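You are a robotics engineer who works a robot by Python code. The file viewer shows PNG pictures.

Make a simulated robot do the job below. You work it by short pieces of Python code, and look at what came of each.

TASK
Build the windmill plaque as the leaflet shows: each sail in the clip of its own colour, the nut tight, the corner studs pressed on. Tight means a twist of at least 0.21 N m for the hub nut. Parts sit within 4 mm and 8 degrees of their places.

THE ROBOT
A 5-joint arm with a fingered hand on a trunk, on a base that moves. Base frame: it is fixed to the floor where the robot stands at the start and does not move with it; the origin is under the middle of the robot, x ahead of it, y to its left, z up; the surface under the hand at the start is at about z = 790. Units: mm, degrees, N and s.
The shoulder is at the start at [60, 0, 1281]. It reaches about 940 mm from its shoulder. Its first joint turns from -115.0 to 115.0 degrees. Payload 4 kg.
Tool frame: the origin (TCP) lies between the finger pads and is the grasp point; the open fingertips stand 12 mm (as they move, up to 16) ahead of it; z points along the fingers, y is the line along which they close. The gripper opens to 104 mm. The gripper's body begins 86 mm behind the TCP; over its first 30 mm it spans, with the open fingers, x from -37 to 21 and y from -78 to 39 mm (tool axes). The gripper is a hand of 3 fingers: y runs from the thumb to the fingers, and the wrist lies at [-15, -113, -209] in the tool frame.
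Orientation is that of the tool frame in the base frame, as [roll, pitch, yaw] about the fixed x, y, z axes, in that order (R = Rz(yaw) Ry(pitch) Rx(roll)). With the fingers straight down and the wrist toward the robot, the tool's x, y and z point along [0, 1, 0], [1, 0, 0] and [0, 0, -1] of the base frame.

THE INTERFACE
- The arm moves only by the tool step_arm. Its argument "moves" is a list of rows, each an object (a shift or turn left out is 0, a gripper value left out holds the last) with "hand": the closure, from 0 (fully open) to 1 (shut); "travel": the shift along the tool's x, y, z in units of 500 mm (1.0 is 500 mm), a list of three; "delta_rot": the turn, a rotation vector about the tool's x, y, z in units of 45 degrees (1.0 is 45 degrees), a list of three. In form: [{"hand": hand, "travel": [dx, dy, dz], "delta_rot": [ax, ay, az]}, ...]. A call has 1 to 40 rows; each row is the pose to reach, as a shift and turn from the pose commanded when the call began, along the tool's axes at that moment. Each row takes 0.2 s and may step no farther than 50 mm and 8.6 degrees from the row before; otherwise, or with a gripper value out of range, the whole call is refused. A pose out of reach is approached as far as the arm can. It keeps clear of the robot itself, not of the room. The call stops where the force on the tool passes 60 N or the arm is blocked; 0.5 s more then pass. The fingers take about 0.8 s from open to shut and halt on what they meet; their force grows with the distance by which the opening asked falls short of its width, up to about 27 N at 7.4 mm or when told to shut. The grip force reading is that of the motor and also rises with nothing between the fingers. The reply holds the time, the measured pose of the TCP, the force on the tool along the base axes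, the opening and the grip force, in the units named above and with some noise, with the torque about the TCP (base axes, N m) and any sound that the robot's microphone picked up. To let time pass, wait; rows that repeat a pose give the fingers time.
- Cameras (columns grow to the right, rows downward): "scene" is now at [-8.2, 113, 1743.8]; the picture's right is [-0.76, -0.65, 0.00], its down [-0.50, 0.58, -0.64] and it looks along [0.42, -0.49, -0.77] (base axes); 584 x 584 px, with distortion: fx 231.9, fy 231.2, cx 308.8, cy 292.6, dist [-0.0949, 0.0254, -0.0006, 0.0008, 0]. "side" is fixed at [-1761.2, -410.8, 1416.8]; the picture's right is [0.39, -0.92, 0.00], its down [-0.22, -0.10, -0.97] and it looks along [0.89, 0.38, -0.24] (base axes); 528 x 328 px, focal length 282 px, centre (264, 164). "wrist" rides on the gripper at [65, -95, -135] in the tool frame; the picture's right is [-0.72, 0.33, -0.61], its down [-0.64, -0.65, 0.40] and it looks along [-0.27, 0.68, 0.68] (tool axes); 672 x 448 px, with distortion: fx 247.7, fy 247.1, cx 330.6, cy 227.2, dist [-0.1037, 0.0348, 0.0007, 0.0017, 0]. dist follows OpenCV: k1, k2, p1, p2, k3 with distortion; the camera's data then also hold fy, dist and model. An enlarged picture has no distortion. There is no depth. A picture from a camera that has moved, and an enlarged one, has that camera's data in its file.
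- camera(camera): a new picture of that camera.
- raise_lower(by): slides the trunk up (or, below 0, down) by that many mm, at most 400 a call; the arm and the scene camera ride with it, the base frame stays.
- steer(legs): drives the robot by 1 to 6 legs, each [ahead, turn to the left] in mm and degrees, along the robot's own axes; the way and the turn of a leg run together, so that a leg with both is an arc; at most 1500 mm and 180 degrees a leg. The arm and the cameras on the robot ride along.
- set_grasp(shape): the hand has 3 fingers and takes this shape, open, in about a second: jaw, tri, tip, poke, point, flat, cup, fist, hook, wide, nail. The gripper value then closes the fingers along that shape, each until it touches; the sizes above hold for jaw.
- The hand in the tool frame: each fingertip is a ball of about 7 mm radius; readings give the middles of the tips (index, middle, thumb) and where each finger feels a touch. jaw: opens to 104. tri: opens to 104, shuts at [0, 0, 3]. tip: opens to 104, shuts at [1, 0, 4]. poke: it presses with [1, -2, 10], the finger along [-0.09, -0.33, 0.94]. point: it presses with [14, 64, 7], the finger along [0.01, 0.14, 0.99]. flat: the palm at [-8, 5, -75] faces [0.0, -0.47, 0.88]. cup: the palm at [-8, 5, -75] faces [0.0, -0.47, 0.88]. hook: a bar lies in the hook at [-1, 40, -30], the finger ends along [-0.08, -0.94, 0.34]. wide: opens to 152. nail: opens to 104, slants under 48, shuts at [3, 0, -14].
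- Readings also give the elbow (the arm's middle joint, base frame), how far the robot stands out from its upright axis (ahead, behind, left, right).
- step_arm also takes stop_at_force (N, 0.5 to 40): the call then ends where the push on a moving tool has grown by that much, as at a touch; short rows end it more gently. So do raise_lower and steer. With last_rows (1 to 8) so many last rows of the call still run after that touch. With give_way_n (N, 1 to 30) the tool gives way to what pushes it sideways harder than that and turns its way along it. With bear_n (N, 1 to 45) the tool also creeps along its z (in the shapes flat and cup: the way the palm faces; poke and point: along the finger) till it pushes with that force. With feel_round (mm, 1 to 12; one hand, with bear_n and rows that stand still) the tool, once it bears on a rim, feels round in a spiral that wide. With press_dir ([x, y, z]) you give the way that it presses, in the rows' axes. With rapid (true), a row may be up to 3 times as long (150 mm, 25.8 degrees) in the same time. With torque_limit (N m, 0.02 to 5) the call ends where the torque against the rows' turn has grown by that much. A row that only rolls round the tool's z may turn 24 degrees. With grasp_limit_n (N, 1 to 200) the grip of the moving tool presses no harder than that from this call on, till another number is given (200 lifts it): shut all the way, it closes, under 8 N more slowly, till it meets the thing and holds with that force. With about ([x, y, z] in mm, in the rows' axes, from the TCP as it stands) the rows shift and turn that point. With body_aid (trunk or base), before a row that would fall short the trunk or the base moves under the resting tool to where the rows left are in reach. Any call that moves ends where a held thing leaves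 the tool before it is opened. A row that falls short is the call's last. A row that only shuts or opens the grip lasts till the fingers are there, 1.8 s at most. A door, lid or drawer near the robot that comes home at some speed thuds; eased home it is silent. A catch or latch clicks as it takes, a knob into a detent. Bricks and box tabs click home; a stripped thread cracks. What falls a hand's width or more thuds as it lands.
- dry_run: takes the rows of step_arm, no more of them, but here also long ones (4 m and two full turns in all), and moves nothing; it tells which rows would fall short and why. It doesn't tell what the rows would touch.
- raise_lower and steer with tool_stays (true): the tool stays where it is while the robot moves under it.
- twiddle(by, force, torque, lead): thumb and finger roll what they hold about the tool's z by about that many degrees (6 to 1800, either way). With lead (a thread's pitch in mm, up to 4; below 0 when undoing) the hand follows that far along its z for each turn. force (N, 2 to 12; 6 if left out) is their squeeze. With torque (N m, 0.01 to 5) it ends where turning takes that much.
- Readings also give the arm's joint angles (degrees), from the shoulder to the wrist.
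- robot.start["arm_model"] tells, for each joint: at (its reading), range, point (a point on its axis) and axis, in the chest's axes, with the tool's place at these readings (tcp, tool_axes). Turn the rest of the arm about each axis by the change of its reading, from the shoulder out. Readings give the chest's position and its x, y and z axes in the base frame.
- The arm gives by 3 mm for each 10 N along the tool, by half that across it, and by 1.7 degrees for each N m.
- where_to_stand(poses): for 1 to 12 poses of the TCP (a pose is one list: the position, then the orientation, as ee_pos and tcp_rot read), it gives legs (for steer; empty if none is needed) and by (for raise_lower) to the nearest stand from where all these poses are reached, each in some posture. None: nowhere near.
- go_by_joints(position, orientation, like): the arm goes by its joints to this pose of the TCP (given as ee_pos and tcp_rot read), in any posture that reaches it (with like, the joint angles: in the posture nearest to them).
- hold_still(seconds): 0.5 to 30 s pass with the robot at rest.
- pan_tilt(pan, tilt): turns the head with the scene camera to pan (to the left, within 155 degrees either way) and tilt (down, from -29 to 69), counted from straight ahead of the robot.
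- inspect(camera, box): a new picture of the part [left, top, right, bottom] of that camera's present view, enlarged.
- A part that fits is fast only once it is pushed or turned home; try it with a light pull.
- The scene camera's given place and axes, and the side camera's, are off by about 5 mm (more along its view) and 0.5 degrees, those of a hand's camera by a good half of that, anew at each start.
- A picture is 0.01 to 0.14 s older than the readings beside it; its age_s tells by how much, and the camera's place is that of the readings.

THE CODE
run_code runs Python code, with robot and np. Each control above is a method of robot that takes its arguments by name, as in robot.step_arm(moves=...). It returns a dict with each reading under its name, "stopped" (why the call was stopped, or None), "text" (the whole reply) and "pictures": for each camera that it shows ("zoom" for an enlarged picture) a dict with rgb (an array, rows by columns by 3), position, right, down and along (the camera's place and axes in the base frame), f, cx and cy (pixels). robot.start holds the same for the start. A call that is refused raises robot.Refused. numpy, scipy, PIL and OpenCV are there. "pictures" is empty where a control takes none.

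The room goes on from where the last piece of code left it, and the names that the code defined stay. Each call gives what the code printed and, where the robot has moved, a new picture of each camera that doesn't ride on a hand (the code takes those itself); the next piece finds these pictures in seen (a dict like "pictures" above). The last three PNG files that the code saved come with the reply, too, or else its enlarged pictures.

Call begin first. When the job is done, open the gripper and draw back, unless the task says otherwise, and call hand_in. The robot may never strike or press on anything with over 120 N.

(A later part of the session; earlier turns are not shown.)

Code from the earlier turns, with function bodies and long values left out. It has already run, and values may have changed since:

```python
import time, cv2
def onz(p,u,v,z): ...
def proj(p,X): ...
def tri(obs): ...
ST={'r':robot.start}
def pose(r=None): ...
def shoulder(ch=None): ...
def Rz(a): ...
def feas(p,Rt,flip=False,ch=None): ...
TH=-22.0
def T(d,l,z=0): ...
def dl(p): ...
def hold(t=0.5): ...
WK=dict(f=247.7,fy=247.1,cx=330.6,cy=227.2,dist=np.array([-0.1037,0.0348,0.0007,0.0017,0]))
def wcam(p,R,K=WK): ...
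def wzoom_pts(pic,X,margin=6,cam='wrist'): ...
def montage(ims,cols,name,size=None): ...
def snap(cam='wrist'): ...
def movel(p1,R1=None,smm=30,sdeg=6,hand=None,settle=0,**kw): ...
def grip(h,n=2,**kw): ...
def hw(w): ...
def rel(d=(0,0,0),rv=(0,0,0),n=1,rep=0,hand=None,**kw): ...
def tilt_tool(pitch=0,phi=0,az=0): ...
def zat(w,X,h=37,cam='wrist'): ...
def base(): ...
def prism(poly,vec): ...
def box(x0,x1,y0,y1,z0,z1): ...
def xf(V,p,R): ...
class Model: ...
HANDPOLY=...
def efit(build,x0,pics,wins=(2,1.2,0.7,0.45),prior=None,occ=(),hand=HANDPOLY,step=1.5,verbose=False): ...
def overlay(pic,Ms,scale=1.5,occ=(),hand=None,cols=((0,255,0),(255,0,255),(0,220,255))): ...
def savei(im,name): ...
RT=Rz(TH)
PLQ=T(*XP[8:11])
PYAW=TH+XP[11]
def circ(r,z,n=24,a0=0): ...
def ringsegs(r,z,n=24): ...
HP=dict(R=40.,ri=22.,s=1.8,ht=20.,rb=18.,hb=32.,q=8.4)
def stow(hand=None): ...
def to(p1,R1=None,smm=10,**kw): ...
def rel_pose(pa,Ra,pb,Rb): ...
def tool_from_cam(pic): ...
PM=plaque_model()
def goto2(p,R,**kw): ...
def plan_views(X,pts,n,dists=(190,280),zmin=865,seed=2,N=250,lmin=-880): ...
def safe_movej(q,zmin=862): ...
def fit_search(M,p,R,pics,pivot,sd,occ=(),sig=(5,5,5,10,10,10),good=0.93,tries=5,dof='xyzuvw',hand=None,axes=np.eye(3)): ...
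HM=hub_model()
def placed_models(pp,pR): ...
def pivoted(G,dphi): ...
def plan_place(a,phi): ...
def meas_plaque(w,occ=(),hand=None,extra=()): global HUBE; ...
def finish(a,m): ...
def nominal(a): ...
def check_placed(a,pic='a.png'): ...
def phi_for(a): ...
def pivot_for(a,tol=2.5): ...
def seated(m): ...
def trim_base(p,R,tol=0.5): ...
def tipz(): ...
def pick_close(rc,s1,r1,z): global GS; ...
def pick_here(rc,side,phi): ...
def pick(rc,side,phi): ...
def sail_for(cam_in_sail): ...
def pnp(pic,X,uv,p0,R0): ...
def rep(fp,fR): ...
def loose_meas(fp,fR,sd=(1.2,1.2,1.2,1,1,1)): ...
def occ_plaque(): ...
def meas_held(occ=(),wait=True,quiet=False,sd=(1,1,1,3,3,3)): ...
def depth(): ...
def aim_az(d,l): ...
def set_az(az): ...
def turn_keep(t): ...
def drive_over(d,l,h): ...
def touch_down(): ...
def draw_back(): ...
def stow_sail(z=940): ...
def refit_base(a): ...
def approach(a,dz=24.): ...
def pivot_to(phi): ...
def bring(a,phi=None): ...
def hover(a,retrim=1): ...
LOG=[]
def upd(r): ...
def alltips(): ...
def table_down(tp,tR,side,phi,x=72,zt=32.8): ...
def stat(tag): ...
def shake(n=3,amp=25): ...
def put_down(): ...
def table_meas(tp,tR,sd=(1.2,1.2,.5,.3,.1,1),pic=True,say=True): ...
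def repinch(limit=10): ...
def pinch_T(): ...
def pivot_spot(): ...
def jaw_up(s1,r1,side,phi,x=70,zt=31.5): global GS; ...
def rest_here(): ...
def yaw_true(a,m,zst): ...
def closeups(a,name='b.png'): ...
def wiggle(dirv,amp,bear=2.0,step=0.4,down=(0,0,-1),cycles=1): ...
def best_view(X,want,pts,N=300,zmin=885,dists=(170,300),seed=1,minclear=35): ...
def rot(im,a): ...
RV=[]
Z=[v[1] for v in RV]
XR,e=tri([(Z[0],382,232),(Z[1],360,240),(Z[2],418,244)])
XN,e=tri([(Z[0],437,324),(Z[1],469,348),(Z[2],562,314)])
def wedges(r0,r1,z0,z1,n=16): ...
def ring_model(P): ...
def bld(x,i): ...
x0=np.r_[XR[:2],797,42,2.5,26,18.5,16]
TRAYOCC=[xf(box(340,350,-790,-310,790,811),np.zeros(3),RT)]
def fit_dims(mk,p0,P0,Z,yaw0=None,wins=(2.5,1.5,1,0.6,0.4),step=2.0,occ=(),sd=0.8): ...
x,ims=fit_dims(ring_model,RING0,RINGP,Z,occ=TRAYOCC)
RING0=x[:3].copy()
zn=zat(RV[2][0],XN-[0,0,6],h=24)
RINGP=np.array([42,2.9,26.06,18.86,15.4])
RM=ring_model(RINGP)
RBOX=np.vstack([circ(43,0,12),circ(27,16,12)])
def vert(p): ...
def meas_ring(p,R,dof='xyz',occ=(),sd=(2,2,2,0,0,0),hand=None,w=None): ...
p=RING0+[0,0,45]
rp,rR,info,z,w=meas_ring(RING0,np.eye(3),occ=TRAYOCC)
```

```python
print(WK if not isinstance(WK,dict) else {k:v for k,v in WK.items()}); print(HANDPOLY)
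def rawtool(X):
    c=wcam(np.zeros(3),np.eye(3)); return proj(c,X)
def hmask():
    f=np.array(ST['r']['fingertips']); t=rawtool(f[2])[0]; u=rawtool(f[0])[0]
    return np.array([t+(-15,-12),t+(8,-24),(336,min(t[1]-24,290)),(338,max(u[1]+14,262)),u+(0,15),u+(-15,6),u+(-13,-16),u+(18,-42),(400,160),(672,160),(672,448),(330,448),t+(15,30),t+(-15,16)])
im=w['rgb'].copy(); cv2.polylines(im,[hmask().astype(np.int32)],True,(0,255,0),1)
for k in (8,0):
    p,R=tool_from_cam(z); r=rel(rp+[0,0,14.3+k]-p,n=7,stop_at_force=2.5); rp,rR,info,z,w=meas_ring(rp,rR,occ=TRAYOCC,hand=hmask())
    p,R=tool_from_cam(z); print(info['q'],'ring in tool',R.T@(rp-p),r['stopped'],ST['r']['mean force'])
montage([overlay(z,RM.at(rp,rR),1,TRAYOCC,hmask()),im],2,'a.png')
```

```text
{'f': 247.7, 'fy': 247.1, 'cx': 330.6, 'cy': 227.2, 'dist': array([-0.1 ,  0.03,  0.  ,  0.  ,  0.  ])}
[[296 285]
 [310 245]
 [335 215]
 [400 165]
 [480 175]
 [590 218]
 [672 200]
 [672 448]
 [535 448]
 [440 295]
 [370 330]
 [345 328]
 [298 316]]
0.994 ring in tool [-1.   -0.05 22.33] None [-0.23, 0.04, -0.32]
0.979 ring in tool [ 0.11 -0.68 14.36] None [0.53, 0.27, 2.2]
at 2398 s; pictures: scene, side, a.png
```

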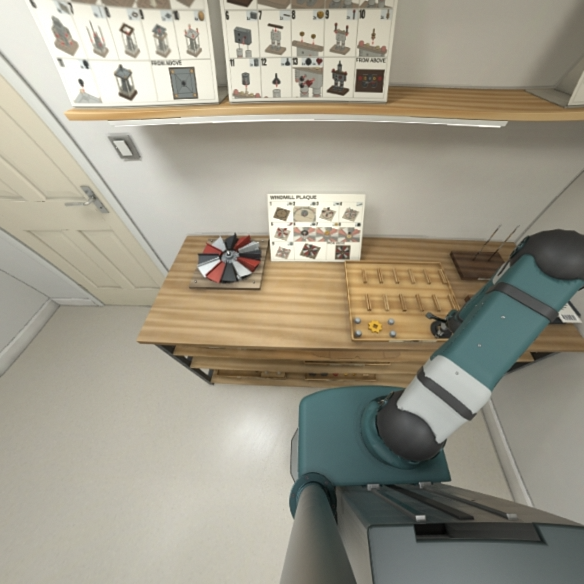

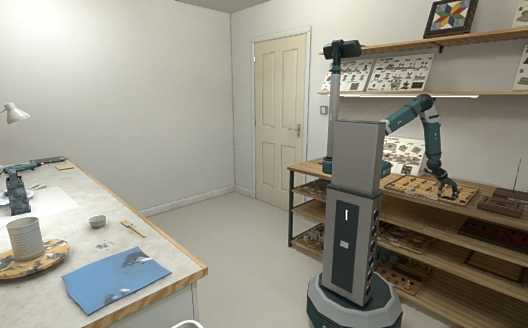

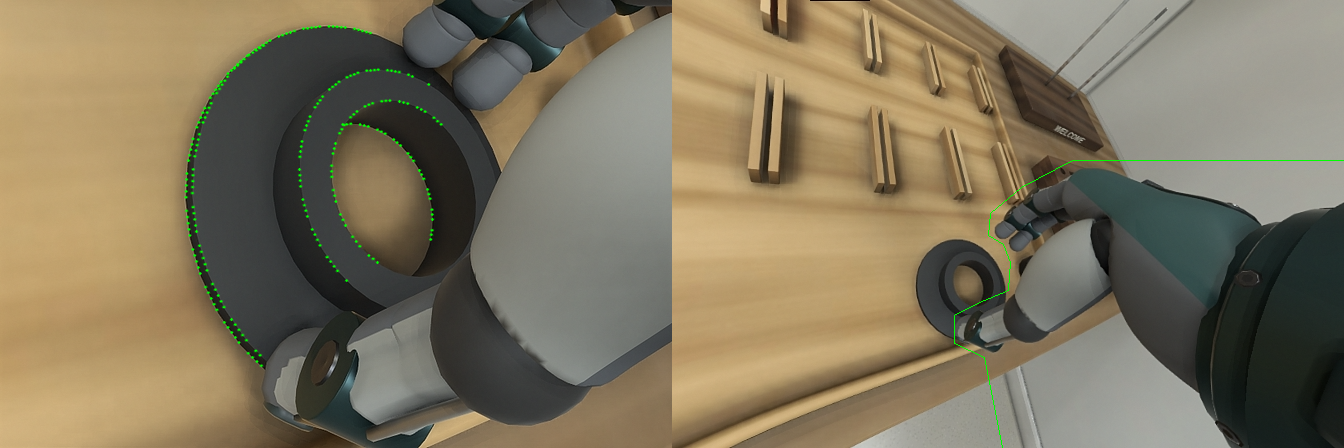

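```python
print(ST['r'].get('touch')); rel((0,0,0.6))
r=grip(1.0,n=5,grasp_limit_n=14); hold(); print(ST['r']['width'],ST['r']['gripper_force'],ST['r']['fingertips'],ST['r'].get('touch'),ST['r']['mean force'])
rp,rR,info,z,w=meas_ring(rp,rR,occ=TRAYOCC,hand=hmask()); GR=rel_pose(*tool_from_cam(z),rp,rR); print(GR[0])
def held_ring(occ=(),say=True):
    global GR
    hold(); w=snap(); p,R=tool_from_cam(w); R0=R@GR[1]; 
    rp,rR,info,z,w=meas_ring(p+R@GR[0],R0,dof='xyzuv',occ=occ,sd=(1,1,1,2,2,0),hand=hmask(),w=w)
    if info['q']>0.7: GR=rel_pose(p,R,rp,rR)
    if say: print('ring q',info['q'],'in tool',GR[0],'axis in tool',GR[1][:,2].round(3),'tilt',np.degrees(rR[:2,2]).round(1),'w',ST['r']['width'],'gf',ST['r']['gripper_force'],'F',ST['r']['mean force'])
    return rp,rR,info,z,w
rel((0,0,8),n=4); o=held_ring(); rel((0,0,40),n=5); o=held_ring()
savei(overlay(o[3],RM.at(*o[:2]),1,(),hmask()),'a.png')
```

```text
[[8.4, 40.1, 9.7], [-8.7, 40.0, 9.9], [0.0, -41.4, 9.9]]
61.8 14.4 [[9.2, 37.0, 3.7], [-8.2, 40.2, 3.7], [0.7, -39.1, 3.4]] [[11.9, 38.2, 11.5], [-6.0, 39.5, 10.9], [-6.4, -42.6, 10.7]] [1.69, 0.19, 1.37]
[ 1.02 -1.91 14.67]
ring q 0.958 in tool [ 0.73 -1.8  14.71] axis in tool [-0.01  0.   -1.  ] tilt [-0.2 -0.2] w 61.9 gf 14.3 F [0.55, -0.01, -0.53]
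ring q 0.176 in tool [ 0.73 -1.8  14.71] axis in tool [-0.01  0.   -1.  ] tilt [ 1.1 -0.4] w 11.7 gf 0.0 F [0.13, -0.07, -0.35]
at 2405 s; pictures: scene, side, a.png
```

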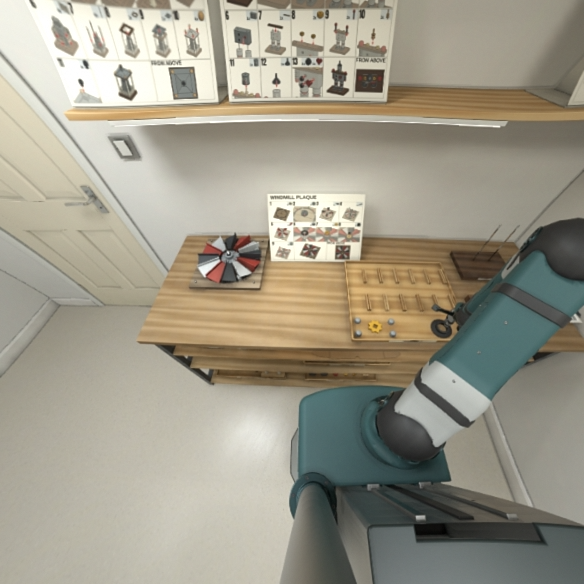

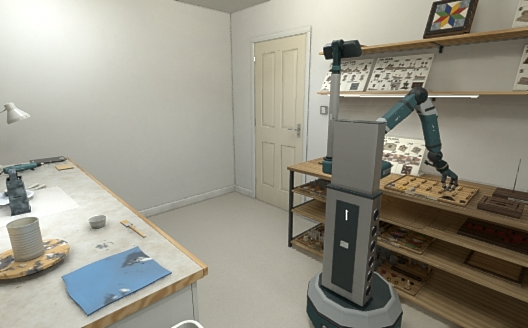

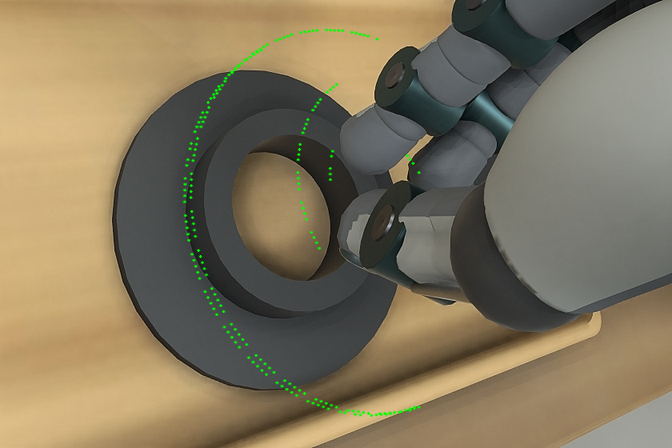

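```python
print([l[:3]+l[5:] for l in LOG[-4:]])
grip(hw(58),n=4); print(ST['r']['fingertips'])
rp,rR,info,z,w=meas_ring(RING0,np.eye(3),occ=TRAYOCC,hand=hmask(),sd=(4,4,1,0,0,0)); print(dl(rp),info['q'])
for k in (8,3):
    p,R=tool_from_cam(z); r=rel(rp+[0,0,14.3+k]-p,n=7,stop_at_force=2.5); rp,rR,info,z,w=meas_ring(rp,rR,occ=TRAYOCC,hand=hmask())
    p,R=tool_from_cam(z); print(info['q'],'ring in tool',R.T@(rp-p),r['stopped'],ST['r']['mean force'],ST['r'].get('touch'))
savei(overlay(z,RM.at(rp,rR),1,TRAYOCC,hmask()),'a.png')
```

```text
[(2402.0, 62.1, 14.2, None, []), (2402.5, 61.9, 14.3, None, []), (2404.3, 28.3, 0.0, 'stopped in row 5: the held thing left the tool; the commanded pose is now the measured one', []), (2405.0, 11.7, 0.0, None, [])]
[[9.5, 36.5, 4.3], [-9.1, 35.8, 3.0], [-0.2, -36.9, 3.1]]
[ 400.41 -674.87  796.13] 0.258
0.98 ring in tool [ 1.43  1.48 20.83] None [0.13, -0.01, 0.16] None
0.986 ring in tool [ 0.29 -0.41 18.26] None [0.04, -0.07, 0.22] None
at 2412 s; pictures: scene, side, a.png
```

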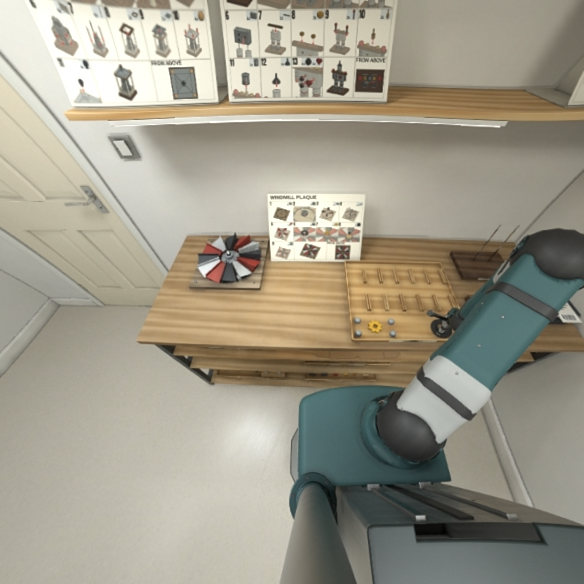

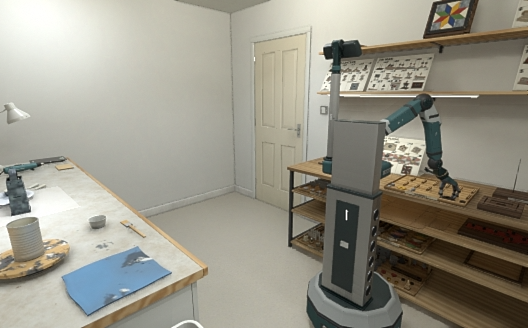

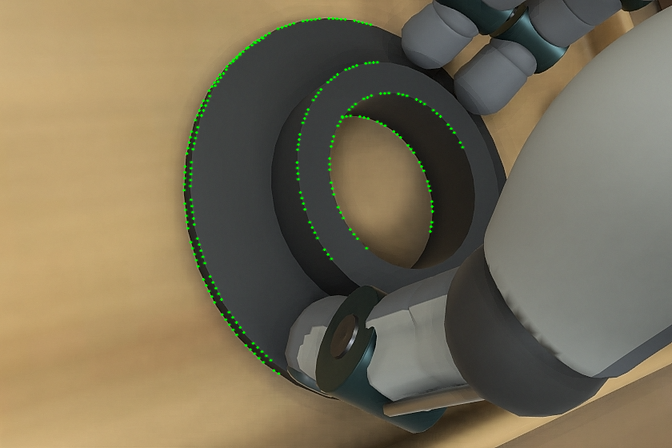

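```python
r=rel((0,0,-5),n=10,stop_at_force=1.2); hold(); print(r['stopped'],ST['r']['mean force'],ST['r'].get('touch'))
for k in range(4):
    if ST['r']['mean force'][2]<0.6 and not ST['r'].get('touch'): break
    rel((0,0,0.4)); hold(); print(ST['r']['mean force'],ST['r'].get('touch'))
rp,rR,info,z,w=meas_ring(rp,rR,occ=TRAYOCC,hand=hmask()); print(rel_pose(*tool_from_cam(z),rp,rR)[0])
r=grip(1.0,n=5,grasp_limit_n=14); hold(); print(ST['r']['width'],ST['r']['gripper_force'],ST['r']['fingertips'],ST['r'].get('touch'),ST['r']['mean force'])
rp,rR,info,z,w=meas_ring(rp,rR,occ=TRAYOCC,hand=hmask()); GR=rel_pose(*tool_from_cam(z),rp,rR); print(GR[0])
savei(overlay(z,RM.at(rp,rR),1,TRAYOCC,hmask()),'a.png')
```

```text
stopped in row 8: the force on the tool changed by as much as was asked; the commanded pose now lies on the row's line, as far along as the tool got [-0.13, -0.23, 0.11] [None, [-13.6, 34.9, 11.9], None]
[0.32, -0.42, 0.57] None
[-0.89 -1.28 16.43]
42.5 14.1 [[8.8, 28.2, 4.4], [-9.0, 29.0, 3.6], [0.2, -30.5, 3.0]] [[6.8, 24.9, 4.7], [-7.9, 25.4, 4.0], [-0.3, -25.3, 3.6]] [0.04, 0.25, 0.09]
[-0.97 -0.98 16.42]
at 2420 s; pictures: scene, side, a.png
```

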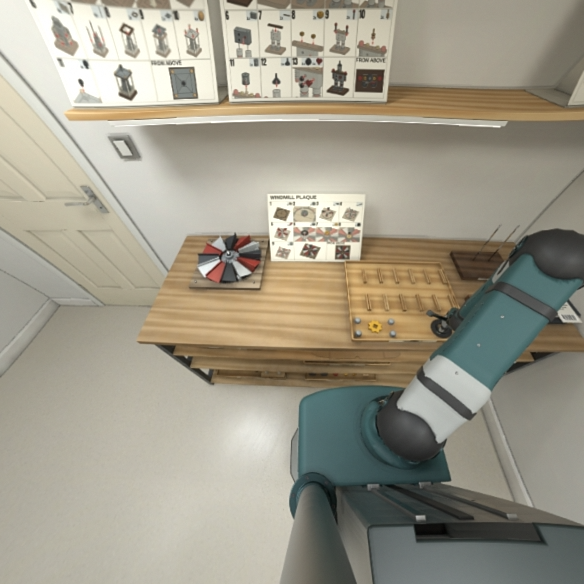

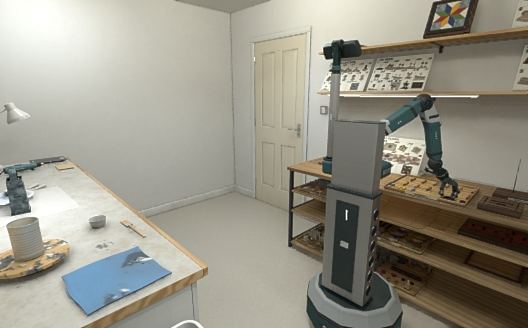

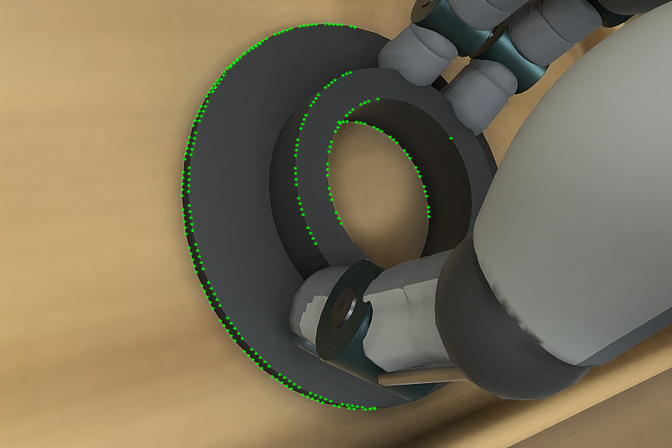

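```python
r=grip(1.0,n=3,grasp_limit_n=2); r=grip(1.0,n=6,bear_n=4); print(r['contact_force'],r['gripper_force'],r.get('touch'))
r=grip(1.0,n=4,grasp_limit_n=14); hold(); print(ST['r']['fingertips'],ST['r'].get('touch'))
o=held_ring(); rel((0,0,5),n=4); o=held_ring(); rel((0,0,10),n=4); o=held_ring(); print(ST['r']['fingertips'],ST['r'].get('touch'))
for k in range(2): hold(3); o=held_ring()
savei(overlay(o[3],RM.at(*o[:2]),1,(),hmask()),'a.png')
```

```text
[1.0, 0.2, 2.7] 1.8 [[5.6, 23.8, 3.9], [-7.2, 24.9, 5.0], [0.4, -28.1, 4.3]]
[[9.0, 28.1, 4.6], [-8.2, 28.8, 4.0], [-0.4, -31.4, 2.6]] [[7.3, 23.6, 5.6], [-8.0, 25.4, 4.3], [0.2, -25.5, 4.3]]
ring q 1.0 in tool [-1.26 -1.12 15.86] axis in tool [ 0.  0. -1.] tilt [-0. -0.] w 43.3 gf 14.6 F [-0.61, 0.54, 2.72]
ring q 0.972 in tool [-1.13 -1.02 16.15] axis in tool [ 0.01  0.01 -1.  ] tilt [0.7 0.1] w 43.1 gf 13.9 F [-0.04, 0.23, -0.06]
ring q 0.93 in tool [-1.16 -0.98 16.2 ] axis in tool [ 0.01  0.   -1.  ] tilt [0.6 0.1] w 43.1 gf 14.2 F [-0.26, 0.04, -0.42]
[[9.0, 28.1, 4.6], [-8.2, 28.8, 4.0], [-0.4, -31.4, 2.6]] [[7.6, 24.2, 4.3], [-8.3, 25.7, 4.3], [0.0, -26.1, 2.7]]
ring q 0.937 in tool [-1.15 -0.99 16.19] axis in tool [ 0.01  0.   -1.  ] tilt [0.7 0.1] w 43.1 gf 14.5 F [-0.05, 0.18, -0.74]
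ring q 0.93 in tool [-1.16 -0.99 16.2 ] axis in tool [ 0.01  0.   -1.  ] tilt [0.7 0.1] w 43.1 gf 14.5 F [-0.32, -0.1, -0.59]
at 2434 s; pictures: scene, side, a.png
```

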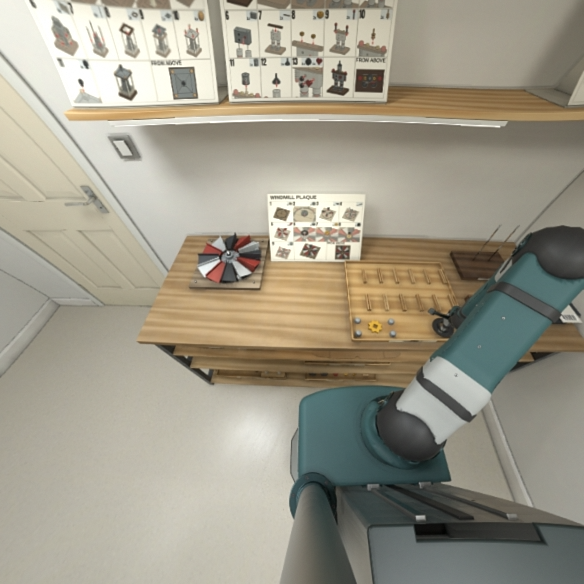

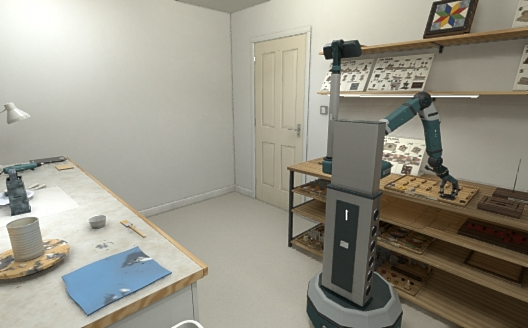

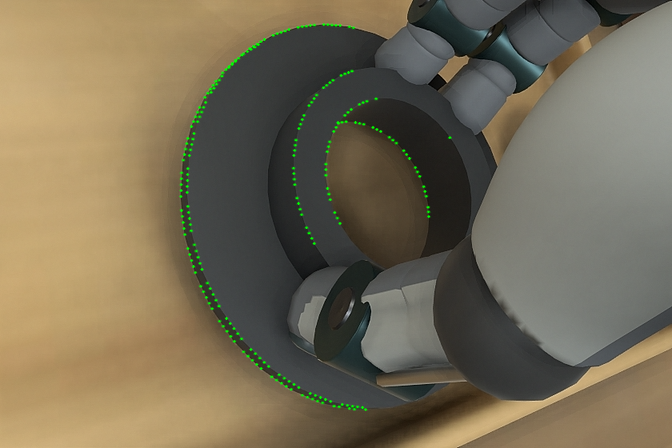

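```python
def stow_v(z=860):
    s=shoulder(); d,l,h=base(); az=TH+aim_az(d,l); p=pose()[0]
    if p[2]<z-5: movel([p[0],p[1],z],smm=12)
    t=s+Rz(az)@[458,0,0]; t[2]=z
    return goto2(t,vert(t),minclear=10,smm=22,sdeg=3.5)
stow_v(860); o=held_ring()
drive_over(3,100,8); o=held_ring()
savei(overlay(o[3],RM.at(*o[:2]),0.8,(),hmask()),'a.png')
```

```text
ring q 0.979 in tool [-1.8  -1.03 16.17] axis in tool [ 0.01  0.   -1.  ] tilt [0.3 0.4] w 42.9 gf 14.0 F [-0.26, 0.51, -0.07]
base [  4.9 101.9   7.8]
ring q 0.978 in tool [-1.24 -0.26 16.2 ] axis in tool [-0.01  0.   -1.  ] tilt [ 0.5 -0.1] w 41.6 gf 14.0 F [0.01, -0.04, 0.13]
at 2475 s; pictures: scene, side, a.png
```

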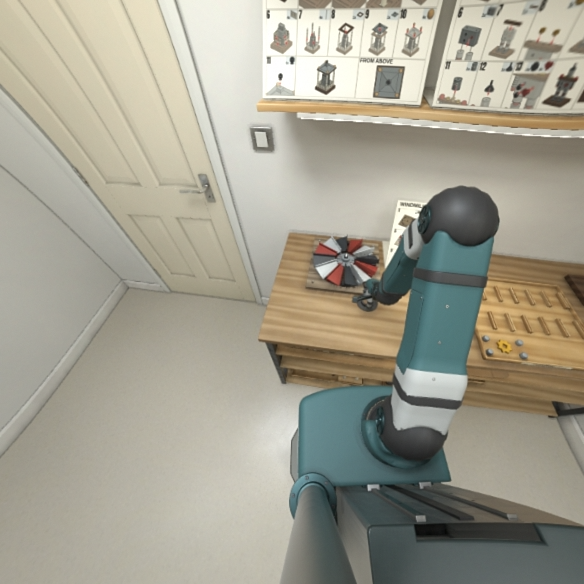

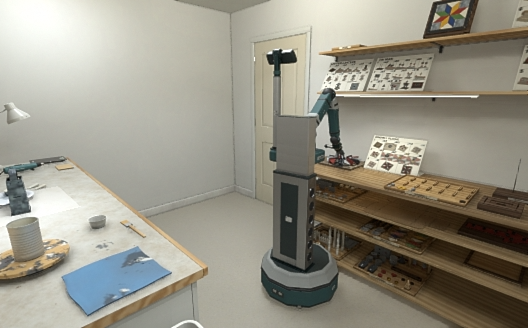

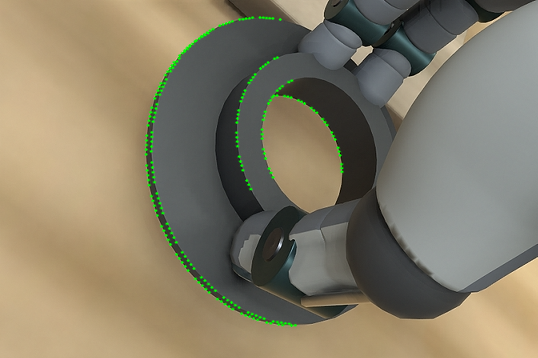

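```python
print(HP)
def hub_fix(occ,hand,w):
    pp,pR,hp,hR,ip,ih,zh,pics=meas_plaque(w,occ,hand=hand); return pp,pR,hp,hR,ip,ih,zh
p=pose()[0]; movel([p[0],p[1],PLQ[2]+74+16],smm=12)
t=PLQ+[0,0,74+16]; movel(t,vert(t),smm=18)
o=held_ring(); rp,rR=o[:2]; occ=RM.at(rp,rR).solids
pp,pR,hp,hR,ip,ih,zh=hub_fix(occ,hmask(),o[4]); print('ring-hub',pR.T@(rp-hp),ip,ih,dl(pp))
montage([overlay(o[3],RM.at(rp,rR),1,(),hmask()),overlay(zh,[HM.at(hp,hR),PM.at(pp,pR)],1,occ+occ_plaque()[-36:] if False else occ,hmask())],2,'a.png')
```

```text
{'R': np.float64(39.66785569489017), 'ri': np.float64(21.53572668727612), 's': np.float64(1.863574973812481), 'ht': np.float64(24.67635709758591), 'rb': 18.0, 'hb': np.float64(40.54817997931116), 'q': np.float64(8.46569080900079)}
ring q 0.949 in tool [-1.38 -0.26 16.13] axis in tool [-0.01  0.   -1.  ] tilt [-0.2 -0.3] w 41.2 gf 14.1 F [0.01, 0.08, -0.18]
ring-hub [ 0.17 -2.18 74.71] {'n': 348, 'N': 405, 'inl': 281, 'med': 0.089, 'sd': array([0.13, 0.17, 0.4 , 0.13, 0.3 , 0.08])} {'n': 126, 'N': 126, 'inl': 122, 'med': 0.025, 'sd': array([0.09, 0.09, 0.13])} [747.08 214.74 809.57]
at 2480 s; pictures: scene, side, a.png
```

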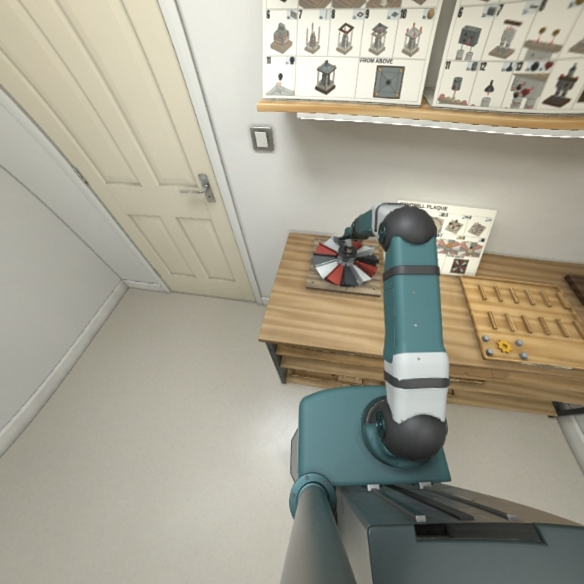

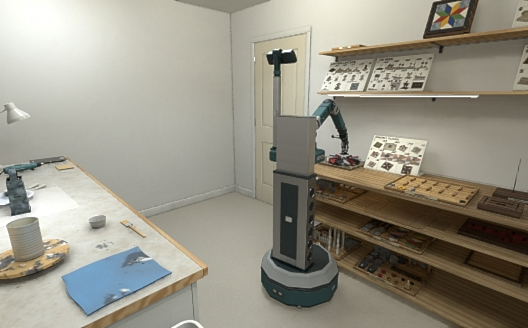

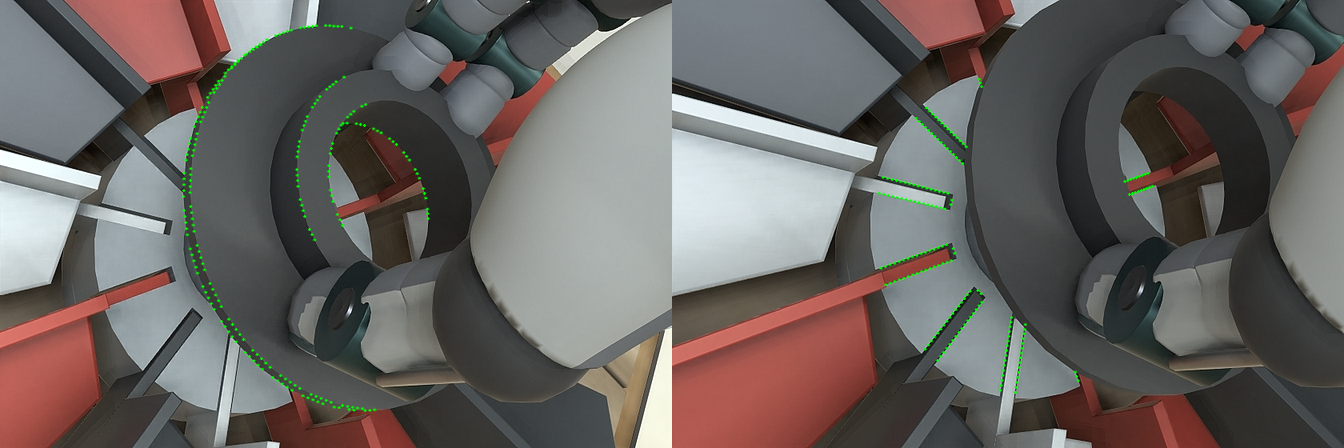

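```python
def ring_step(zt,stop=2.0,n=None):
    global rp,rR,pp,pR,hp,hR,o
    d=hp+[0,0,zt]-rp; r=rel(d,n=n or max(2,int(np.linalg.norm(d)/3)),stop_at_force=stop)
    o=held_ring(say=False); rp,rR=o[:2]; occ=RM.at(rp,rR).solids
    pp,pR,hp,hR,ip,ih,zh=hub_fix(occ,hmask(),o[4])
    print('ring-hub',pR.T@(rp-hp),'tilt',np.degrees(rR[:2,2]).round(1),'q',o[2]['q'],ip['inl'],ip['N'],ih['inl'],ih['N'],'F',ST['r']['mean force'],'w',ST['r']['width'],r['stopped'] is not None)
    montage([overlay(o[3],RM.at(rp,rR),1,(),hmask()),overlay(zh,[HM.at(hp,hR),PM.at(pp,pR)],1,occ,hmask())],2,'a.png')
ring_step(54); ring_step(43.5)
if np.linalg.norm((rp-hp)[:2])>0.6: ring_step(43)
```

```text
ring-hub [-0.24  0.87 55.47] tilt [ 0.3 -0.5] q 0.964 167 256 63 71 F [-0.24, -0.04, -0.49] w 41.2 False
ring-hub [ 0.79 -0.65 42.77] tilt [ 0.1 -0.5] q 0.949 125 204 43 50 F [-0.22, 0.16, -0.59] w 41.2 False
ring-hub [-0.22  0.32 43.52] tilt [ 0.1 -0.6] q 0.928 127 220 37 46 F [-0.19, -0.24, -0.46] w 41.2 False
at 2485 s; pictures: scene, side, a.png
```

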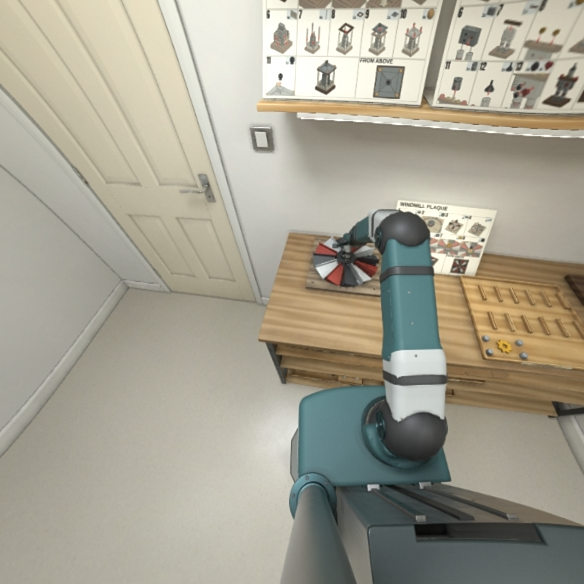

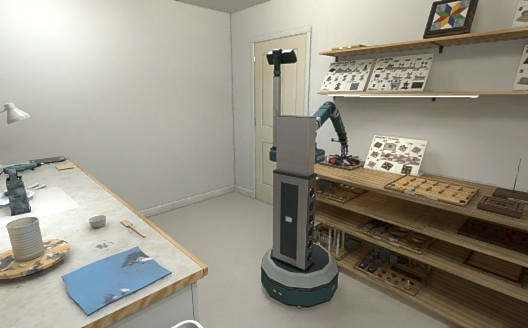

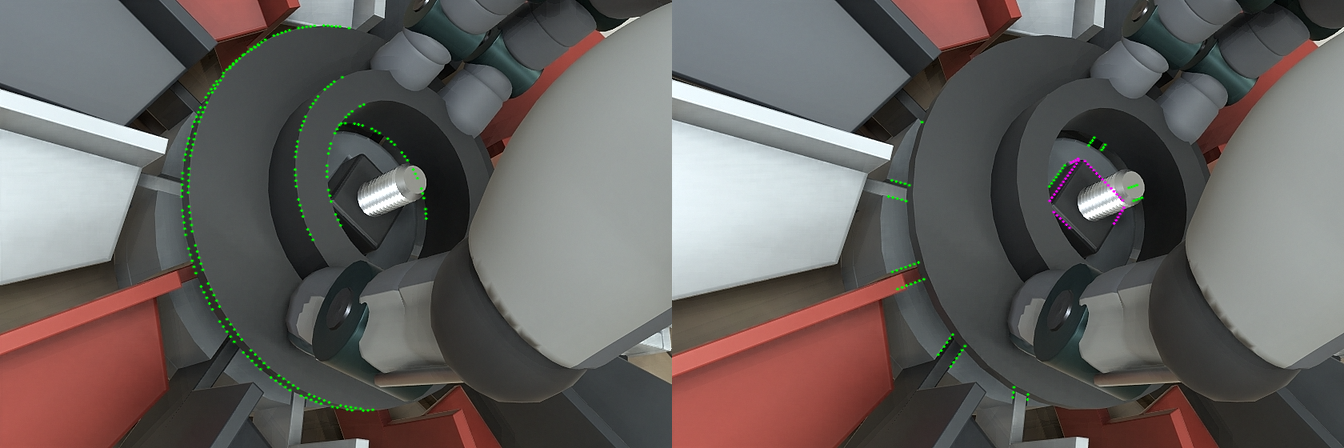

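```python
p0=pose()[0]; r=rel((0,0,-20),n=20,stop_at_force=3); hold(); print(r['stopped'],pose()[0]-p0,ST['r']['mean force'],ST['r']['ft_torque'])
o=held_ring(); rp,rR=o[:2]; print(pR.T@(rp-PLQ)); savei(overlay(o[3],RM.at(rp,rR),1.2,(),hmask()),'a.png')
```

```text
stopped in row 16: the force on the tool changed by as much as was asked; the commanded pose now lies on the row's line, as far along as the tool got [ -0.3  -1.4 -14.2] [-0.43, -0.26, 0.48] [-0.04, -0.08, -0.02]
ring q 0.813 in tool [-1.44 -0.31 16.04] axis in tool [ 0.01 -0.   -1.  ] tilt [-0.2  0.6] w 41.9 gf 14.3 F [-0.62, -0.41, 0.8]
[-0.15 -1.62 27.98]
at 2490 s; pictures: scene, side, a.png
```

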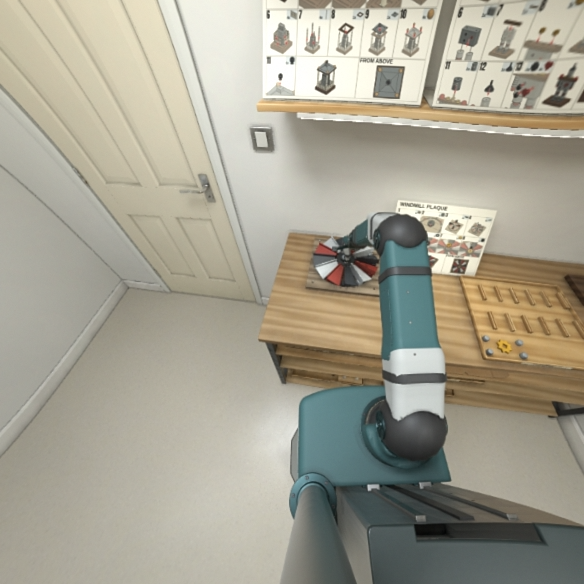

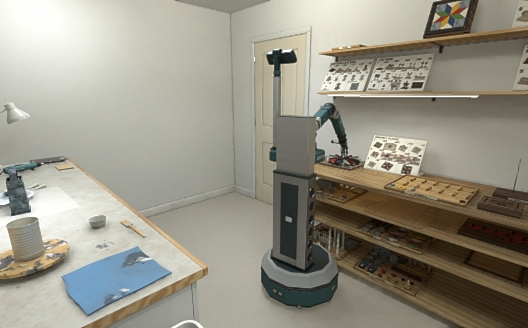

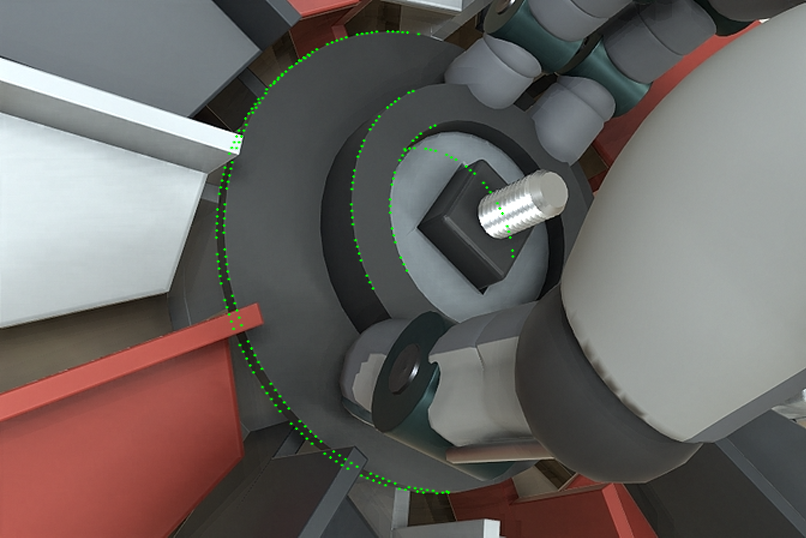

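```python
print(ST['r'].get('touch'))
rel((0,0,5),n=4); hold(); print(ST['r']['mean force'])
r=grip(hw(52),n=3); hold(); print(ST['r']['width'],ST['r']['mean force'],ST['r'].get('touch'))
r=rel((0,0,45),n=8,stop_at_force=3); print(r['stopped']); hold(); w=snap()
occ=[s for m_ in placed_models(PLQ,Rz(PYAW)) for s in m_.solids]
pp,pR,hp,hR,ip,ih,zh=hub_fix(RM.at(PLQ+[0,0,24.7],np.eye(3)).solids,hmask(),w)
RM_top=Model(RM.solids,RM.segs[:-24])
z=wzoom_pts(w,xf(RBOX,pp+[0,0,24.7],pR),margin=8)
rp,rR,info=fit_search(RM_top,pp+[0,0,24.7],np.eye(3),[z],pp+[0,0,35],(1,1,1,1,1,0),occ+HM.at(hp,hR).solids[1:]+PM.at(pp,pR).solids[-2:],dof='xyzuv',hand=hmask(),good=0.85)
print(pR.T@(rp-pp),np.degrees(rR[:2,2]),info['q'],ip)
montage([overlay(z,RM_top.at(rp,rR),1,occ,hmask()),zh['rgb']],2,'a.png')
```

```text
[[8.0, 23.9, 4.5], [-9.1, 24.9, 3.1], [0.4, -25.6, 2.5]]
[0.18, 0.32, -0.41]
52.1 [-0.23, -0.28, -0.17] None
None
[-0.61  0.04 24.35] [-0.01 -0.05] 0.955 {'n': 197, 'N': 248, 'inl': 116, 'med': 0.175, 'sd': array([0.19, 0.23, 0.52, 0.16, 0.28, 0.08])}
at 2496 s; pictures: scene, side, a.png
```

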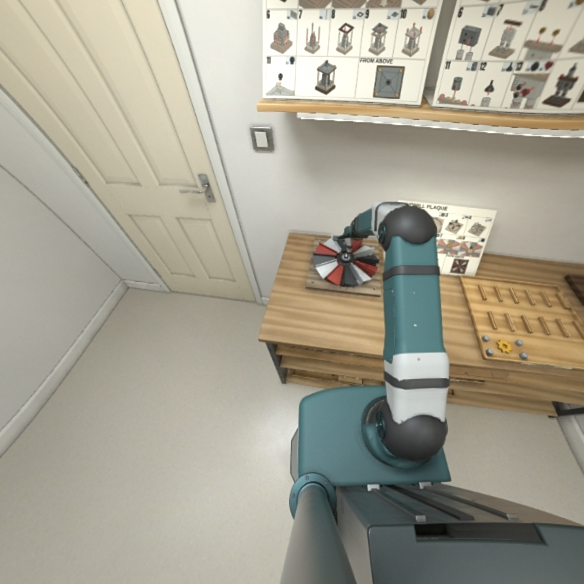

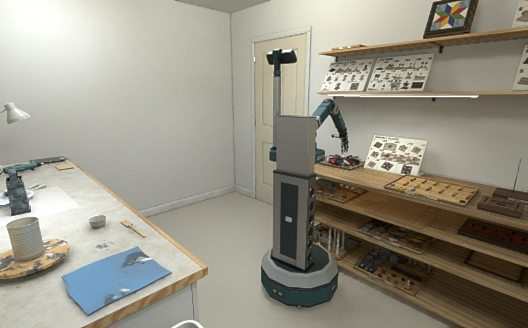

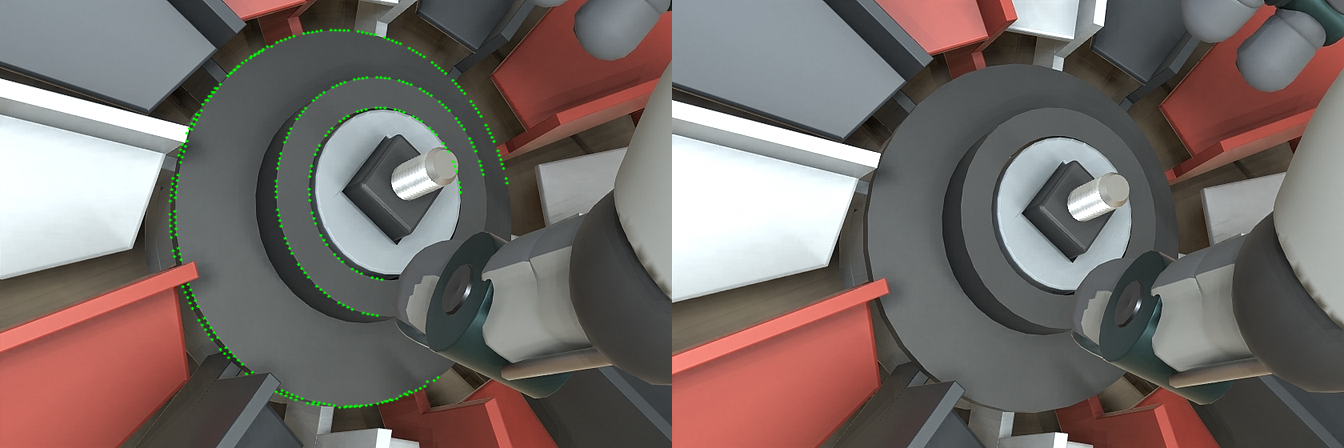

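```python
draw_back(); stow()
XS=T(400,-415,800); pts=np.array([T(d,l,800) for d in (352,450) for l in (-330,-495)])
V=plan_views(XS,pts,3,dists=(160,240),zmin=865,N=250)
print([(v[0].round(),dl(v[1]).round()) for v in V])
SV=[]
for q,_ in V:
    safe_movej(q); hold(); w=snap(); SV.append((w,wzoom_pts(w,pts,margin=4),zat(w,T(400,-410,800),h=55)))
montage([v[1]['rgb'] for v in SV],2,'a.png'); montage([v[2]['rgb'] for v in SV],2,'b.png')
```

```text
[(array([ 63.,  48., 123., -69., -51.]), array([ 325., -220.,  905.])), (array([ 73.,  43., 117., -42., -41.]), array([ 284., -273.,  947.])), (array([ 72.,  52.,  79.,  19., -14.]), array([ 379., -375., 1029.]))]
at 2509 s; pictures: scene, side, a.png, b.png
```

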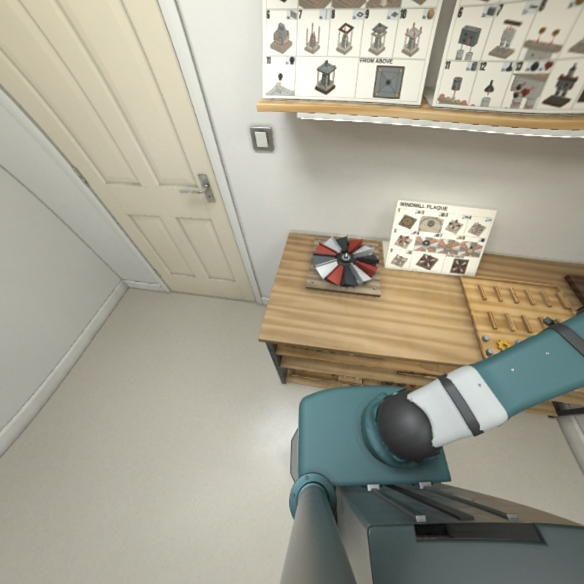

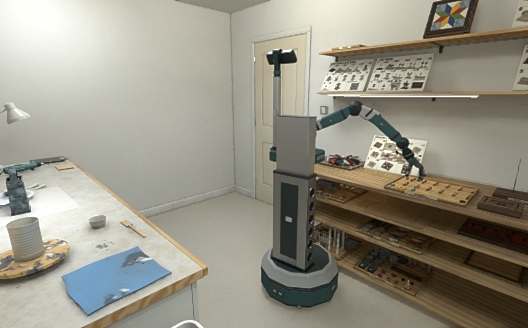

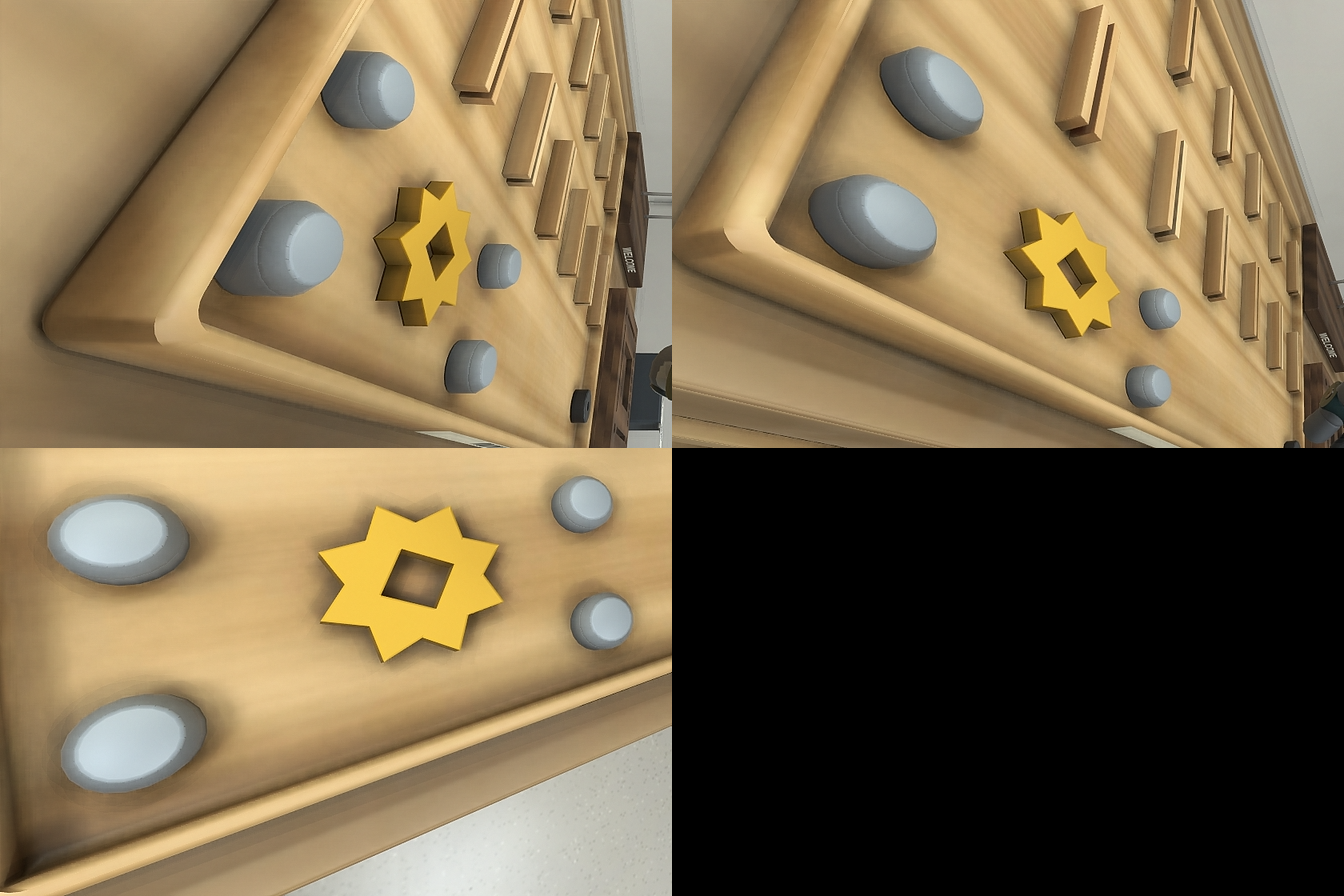

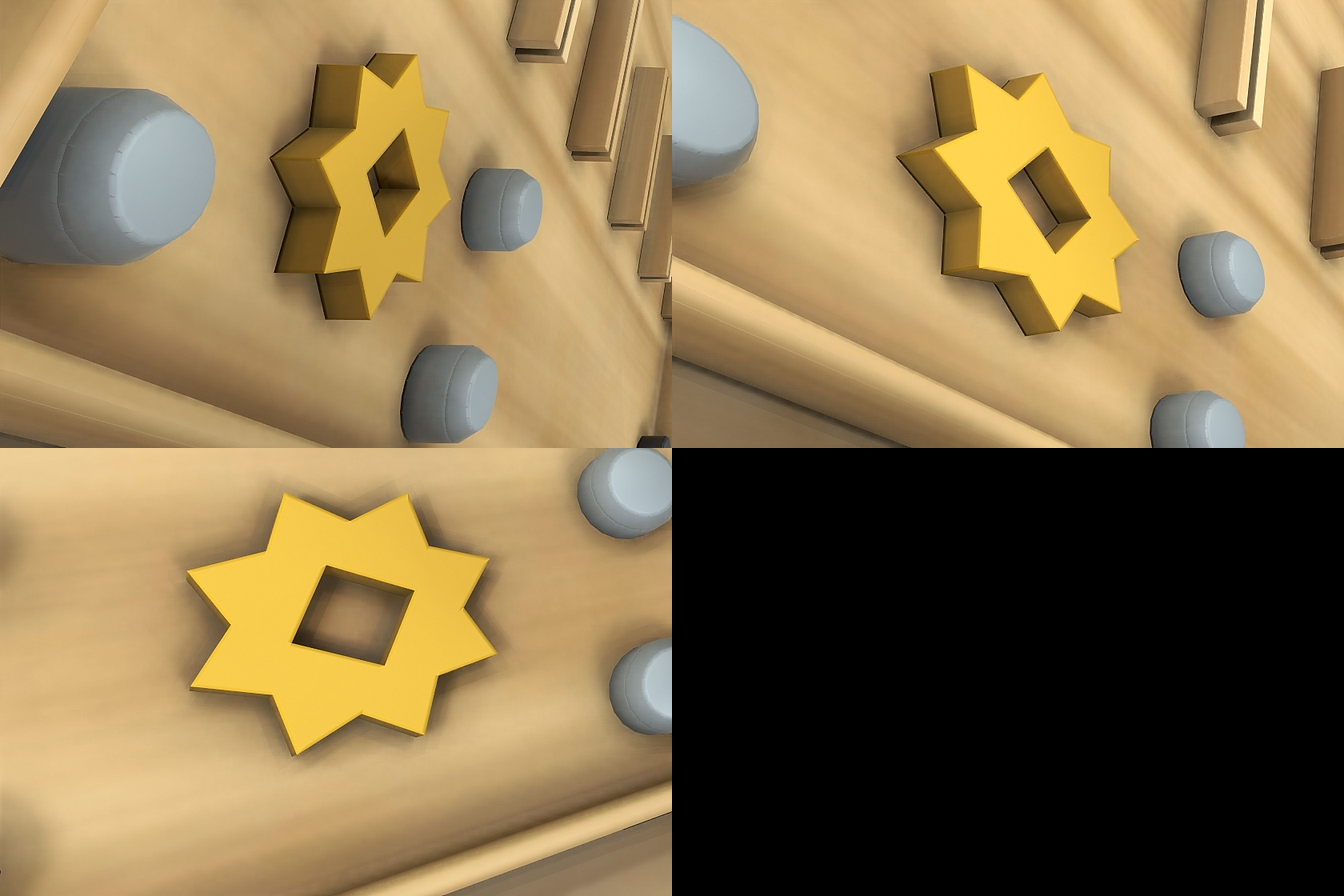

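```python
Z=[v[2] for v in SV]
cs=[[(404,128),(420,189),(386,237),(367,172)],[(377,147),(418,217),(383,254),(336,180)],[(327,118),(414,143),(385,217),(292,195)]]
X=np.array([tri([(Z[i],*cs[i][k]) for i in range(3)])[0] for k in range(4)]); print(dl(X))
c=X.mean(0); y0=np.degrees(np.arctan2(*(X[1]-X[0])[1::-1])); print(dl(c),y0-TH,np.linalg.norm(X[1]-X[0]),np.linalg.norm(X[2]-X[1]))
print([np.linalg.norm((onz(Z[2],*u,c[2])-c)[:2]).round(1) for u in ((284,46),(351,72),(488,111),(463,160))])
def star_model(P):
    Ro,Ri,q,H=P
    O=np.array([[(Ro if k%2==0 else Ri)*np.cos(k*np.pi/8),(Ro if k%2==0 else Ri)*np.sin(k*np.pi/8),0] for k in range(16)]); up=np.array([0,0,H])
    Q=np.array([[q,q,0],[-q,q,0],[-q,-q,0],[q,-q,0]])
    segs=[(O[i]+u,O[(i+1)%16]+u) for i in range(16) for u in (0*up,up)]+[(Q[i]+u,Q[(i+1)%4]+u) for i in range(4) for u in (0*up,up)]+[(O[i],O[i]+up) for i in range(0,16,2)]
    sol=[prism([O[k-1],O[k],O[k+1],O[k]*13/Ro],up) for k in range(0,16,2)]
    sol+=[prism(np.array([[q,-q,0],[Ri*.7,-Ri*.7,0],[Ri*.92,-Ri*.38,0],[Ri*.92,Ri*.38,0],[Ri*.7,Ri*.7,0],[q,q,0]])@Rz(a).T,up) for a in (0,90,180,270)]
    return Model(sol,segs)
x,ims=fit_dims(star_model,np.r_[c[:2],795.6],[30,21,8.5,c[2]-795.6],Z,yaw0=y0,step=1.2)
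STP=x[4:8].copy(); STAR0=(x[:3].copy(),Rz(x[3])); montage(ims,2,'a.png')
```

```text
[[ 421.35 -409.27  804.45]
 [ 413.16 -423.91  804.41]
 [ 398.42 -415.89  804.38]
 [ 406.74 -400.97  804.43]]
[ 409.92 -412.51  804.42] -119.22488366585614 16.778397670494154 16.78003869198931
[np.float64(29.1), np.float64(21.1), np.float64(28.7), np.float64(20.4)]
[ 409.99 -412.47  796.  ] -119.2 [28.94 20.49  8.48  8.97] {'n': 873, 'N': 891, 'inl': 868, 'med': 0.018} [-0.  -0.   0.  -0.8  1.5 -0.4  0.3  0.   0. ]
at 2509 s; pictures: a.png
```

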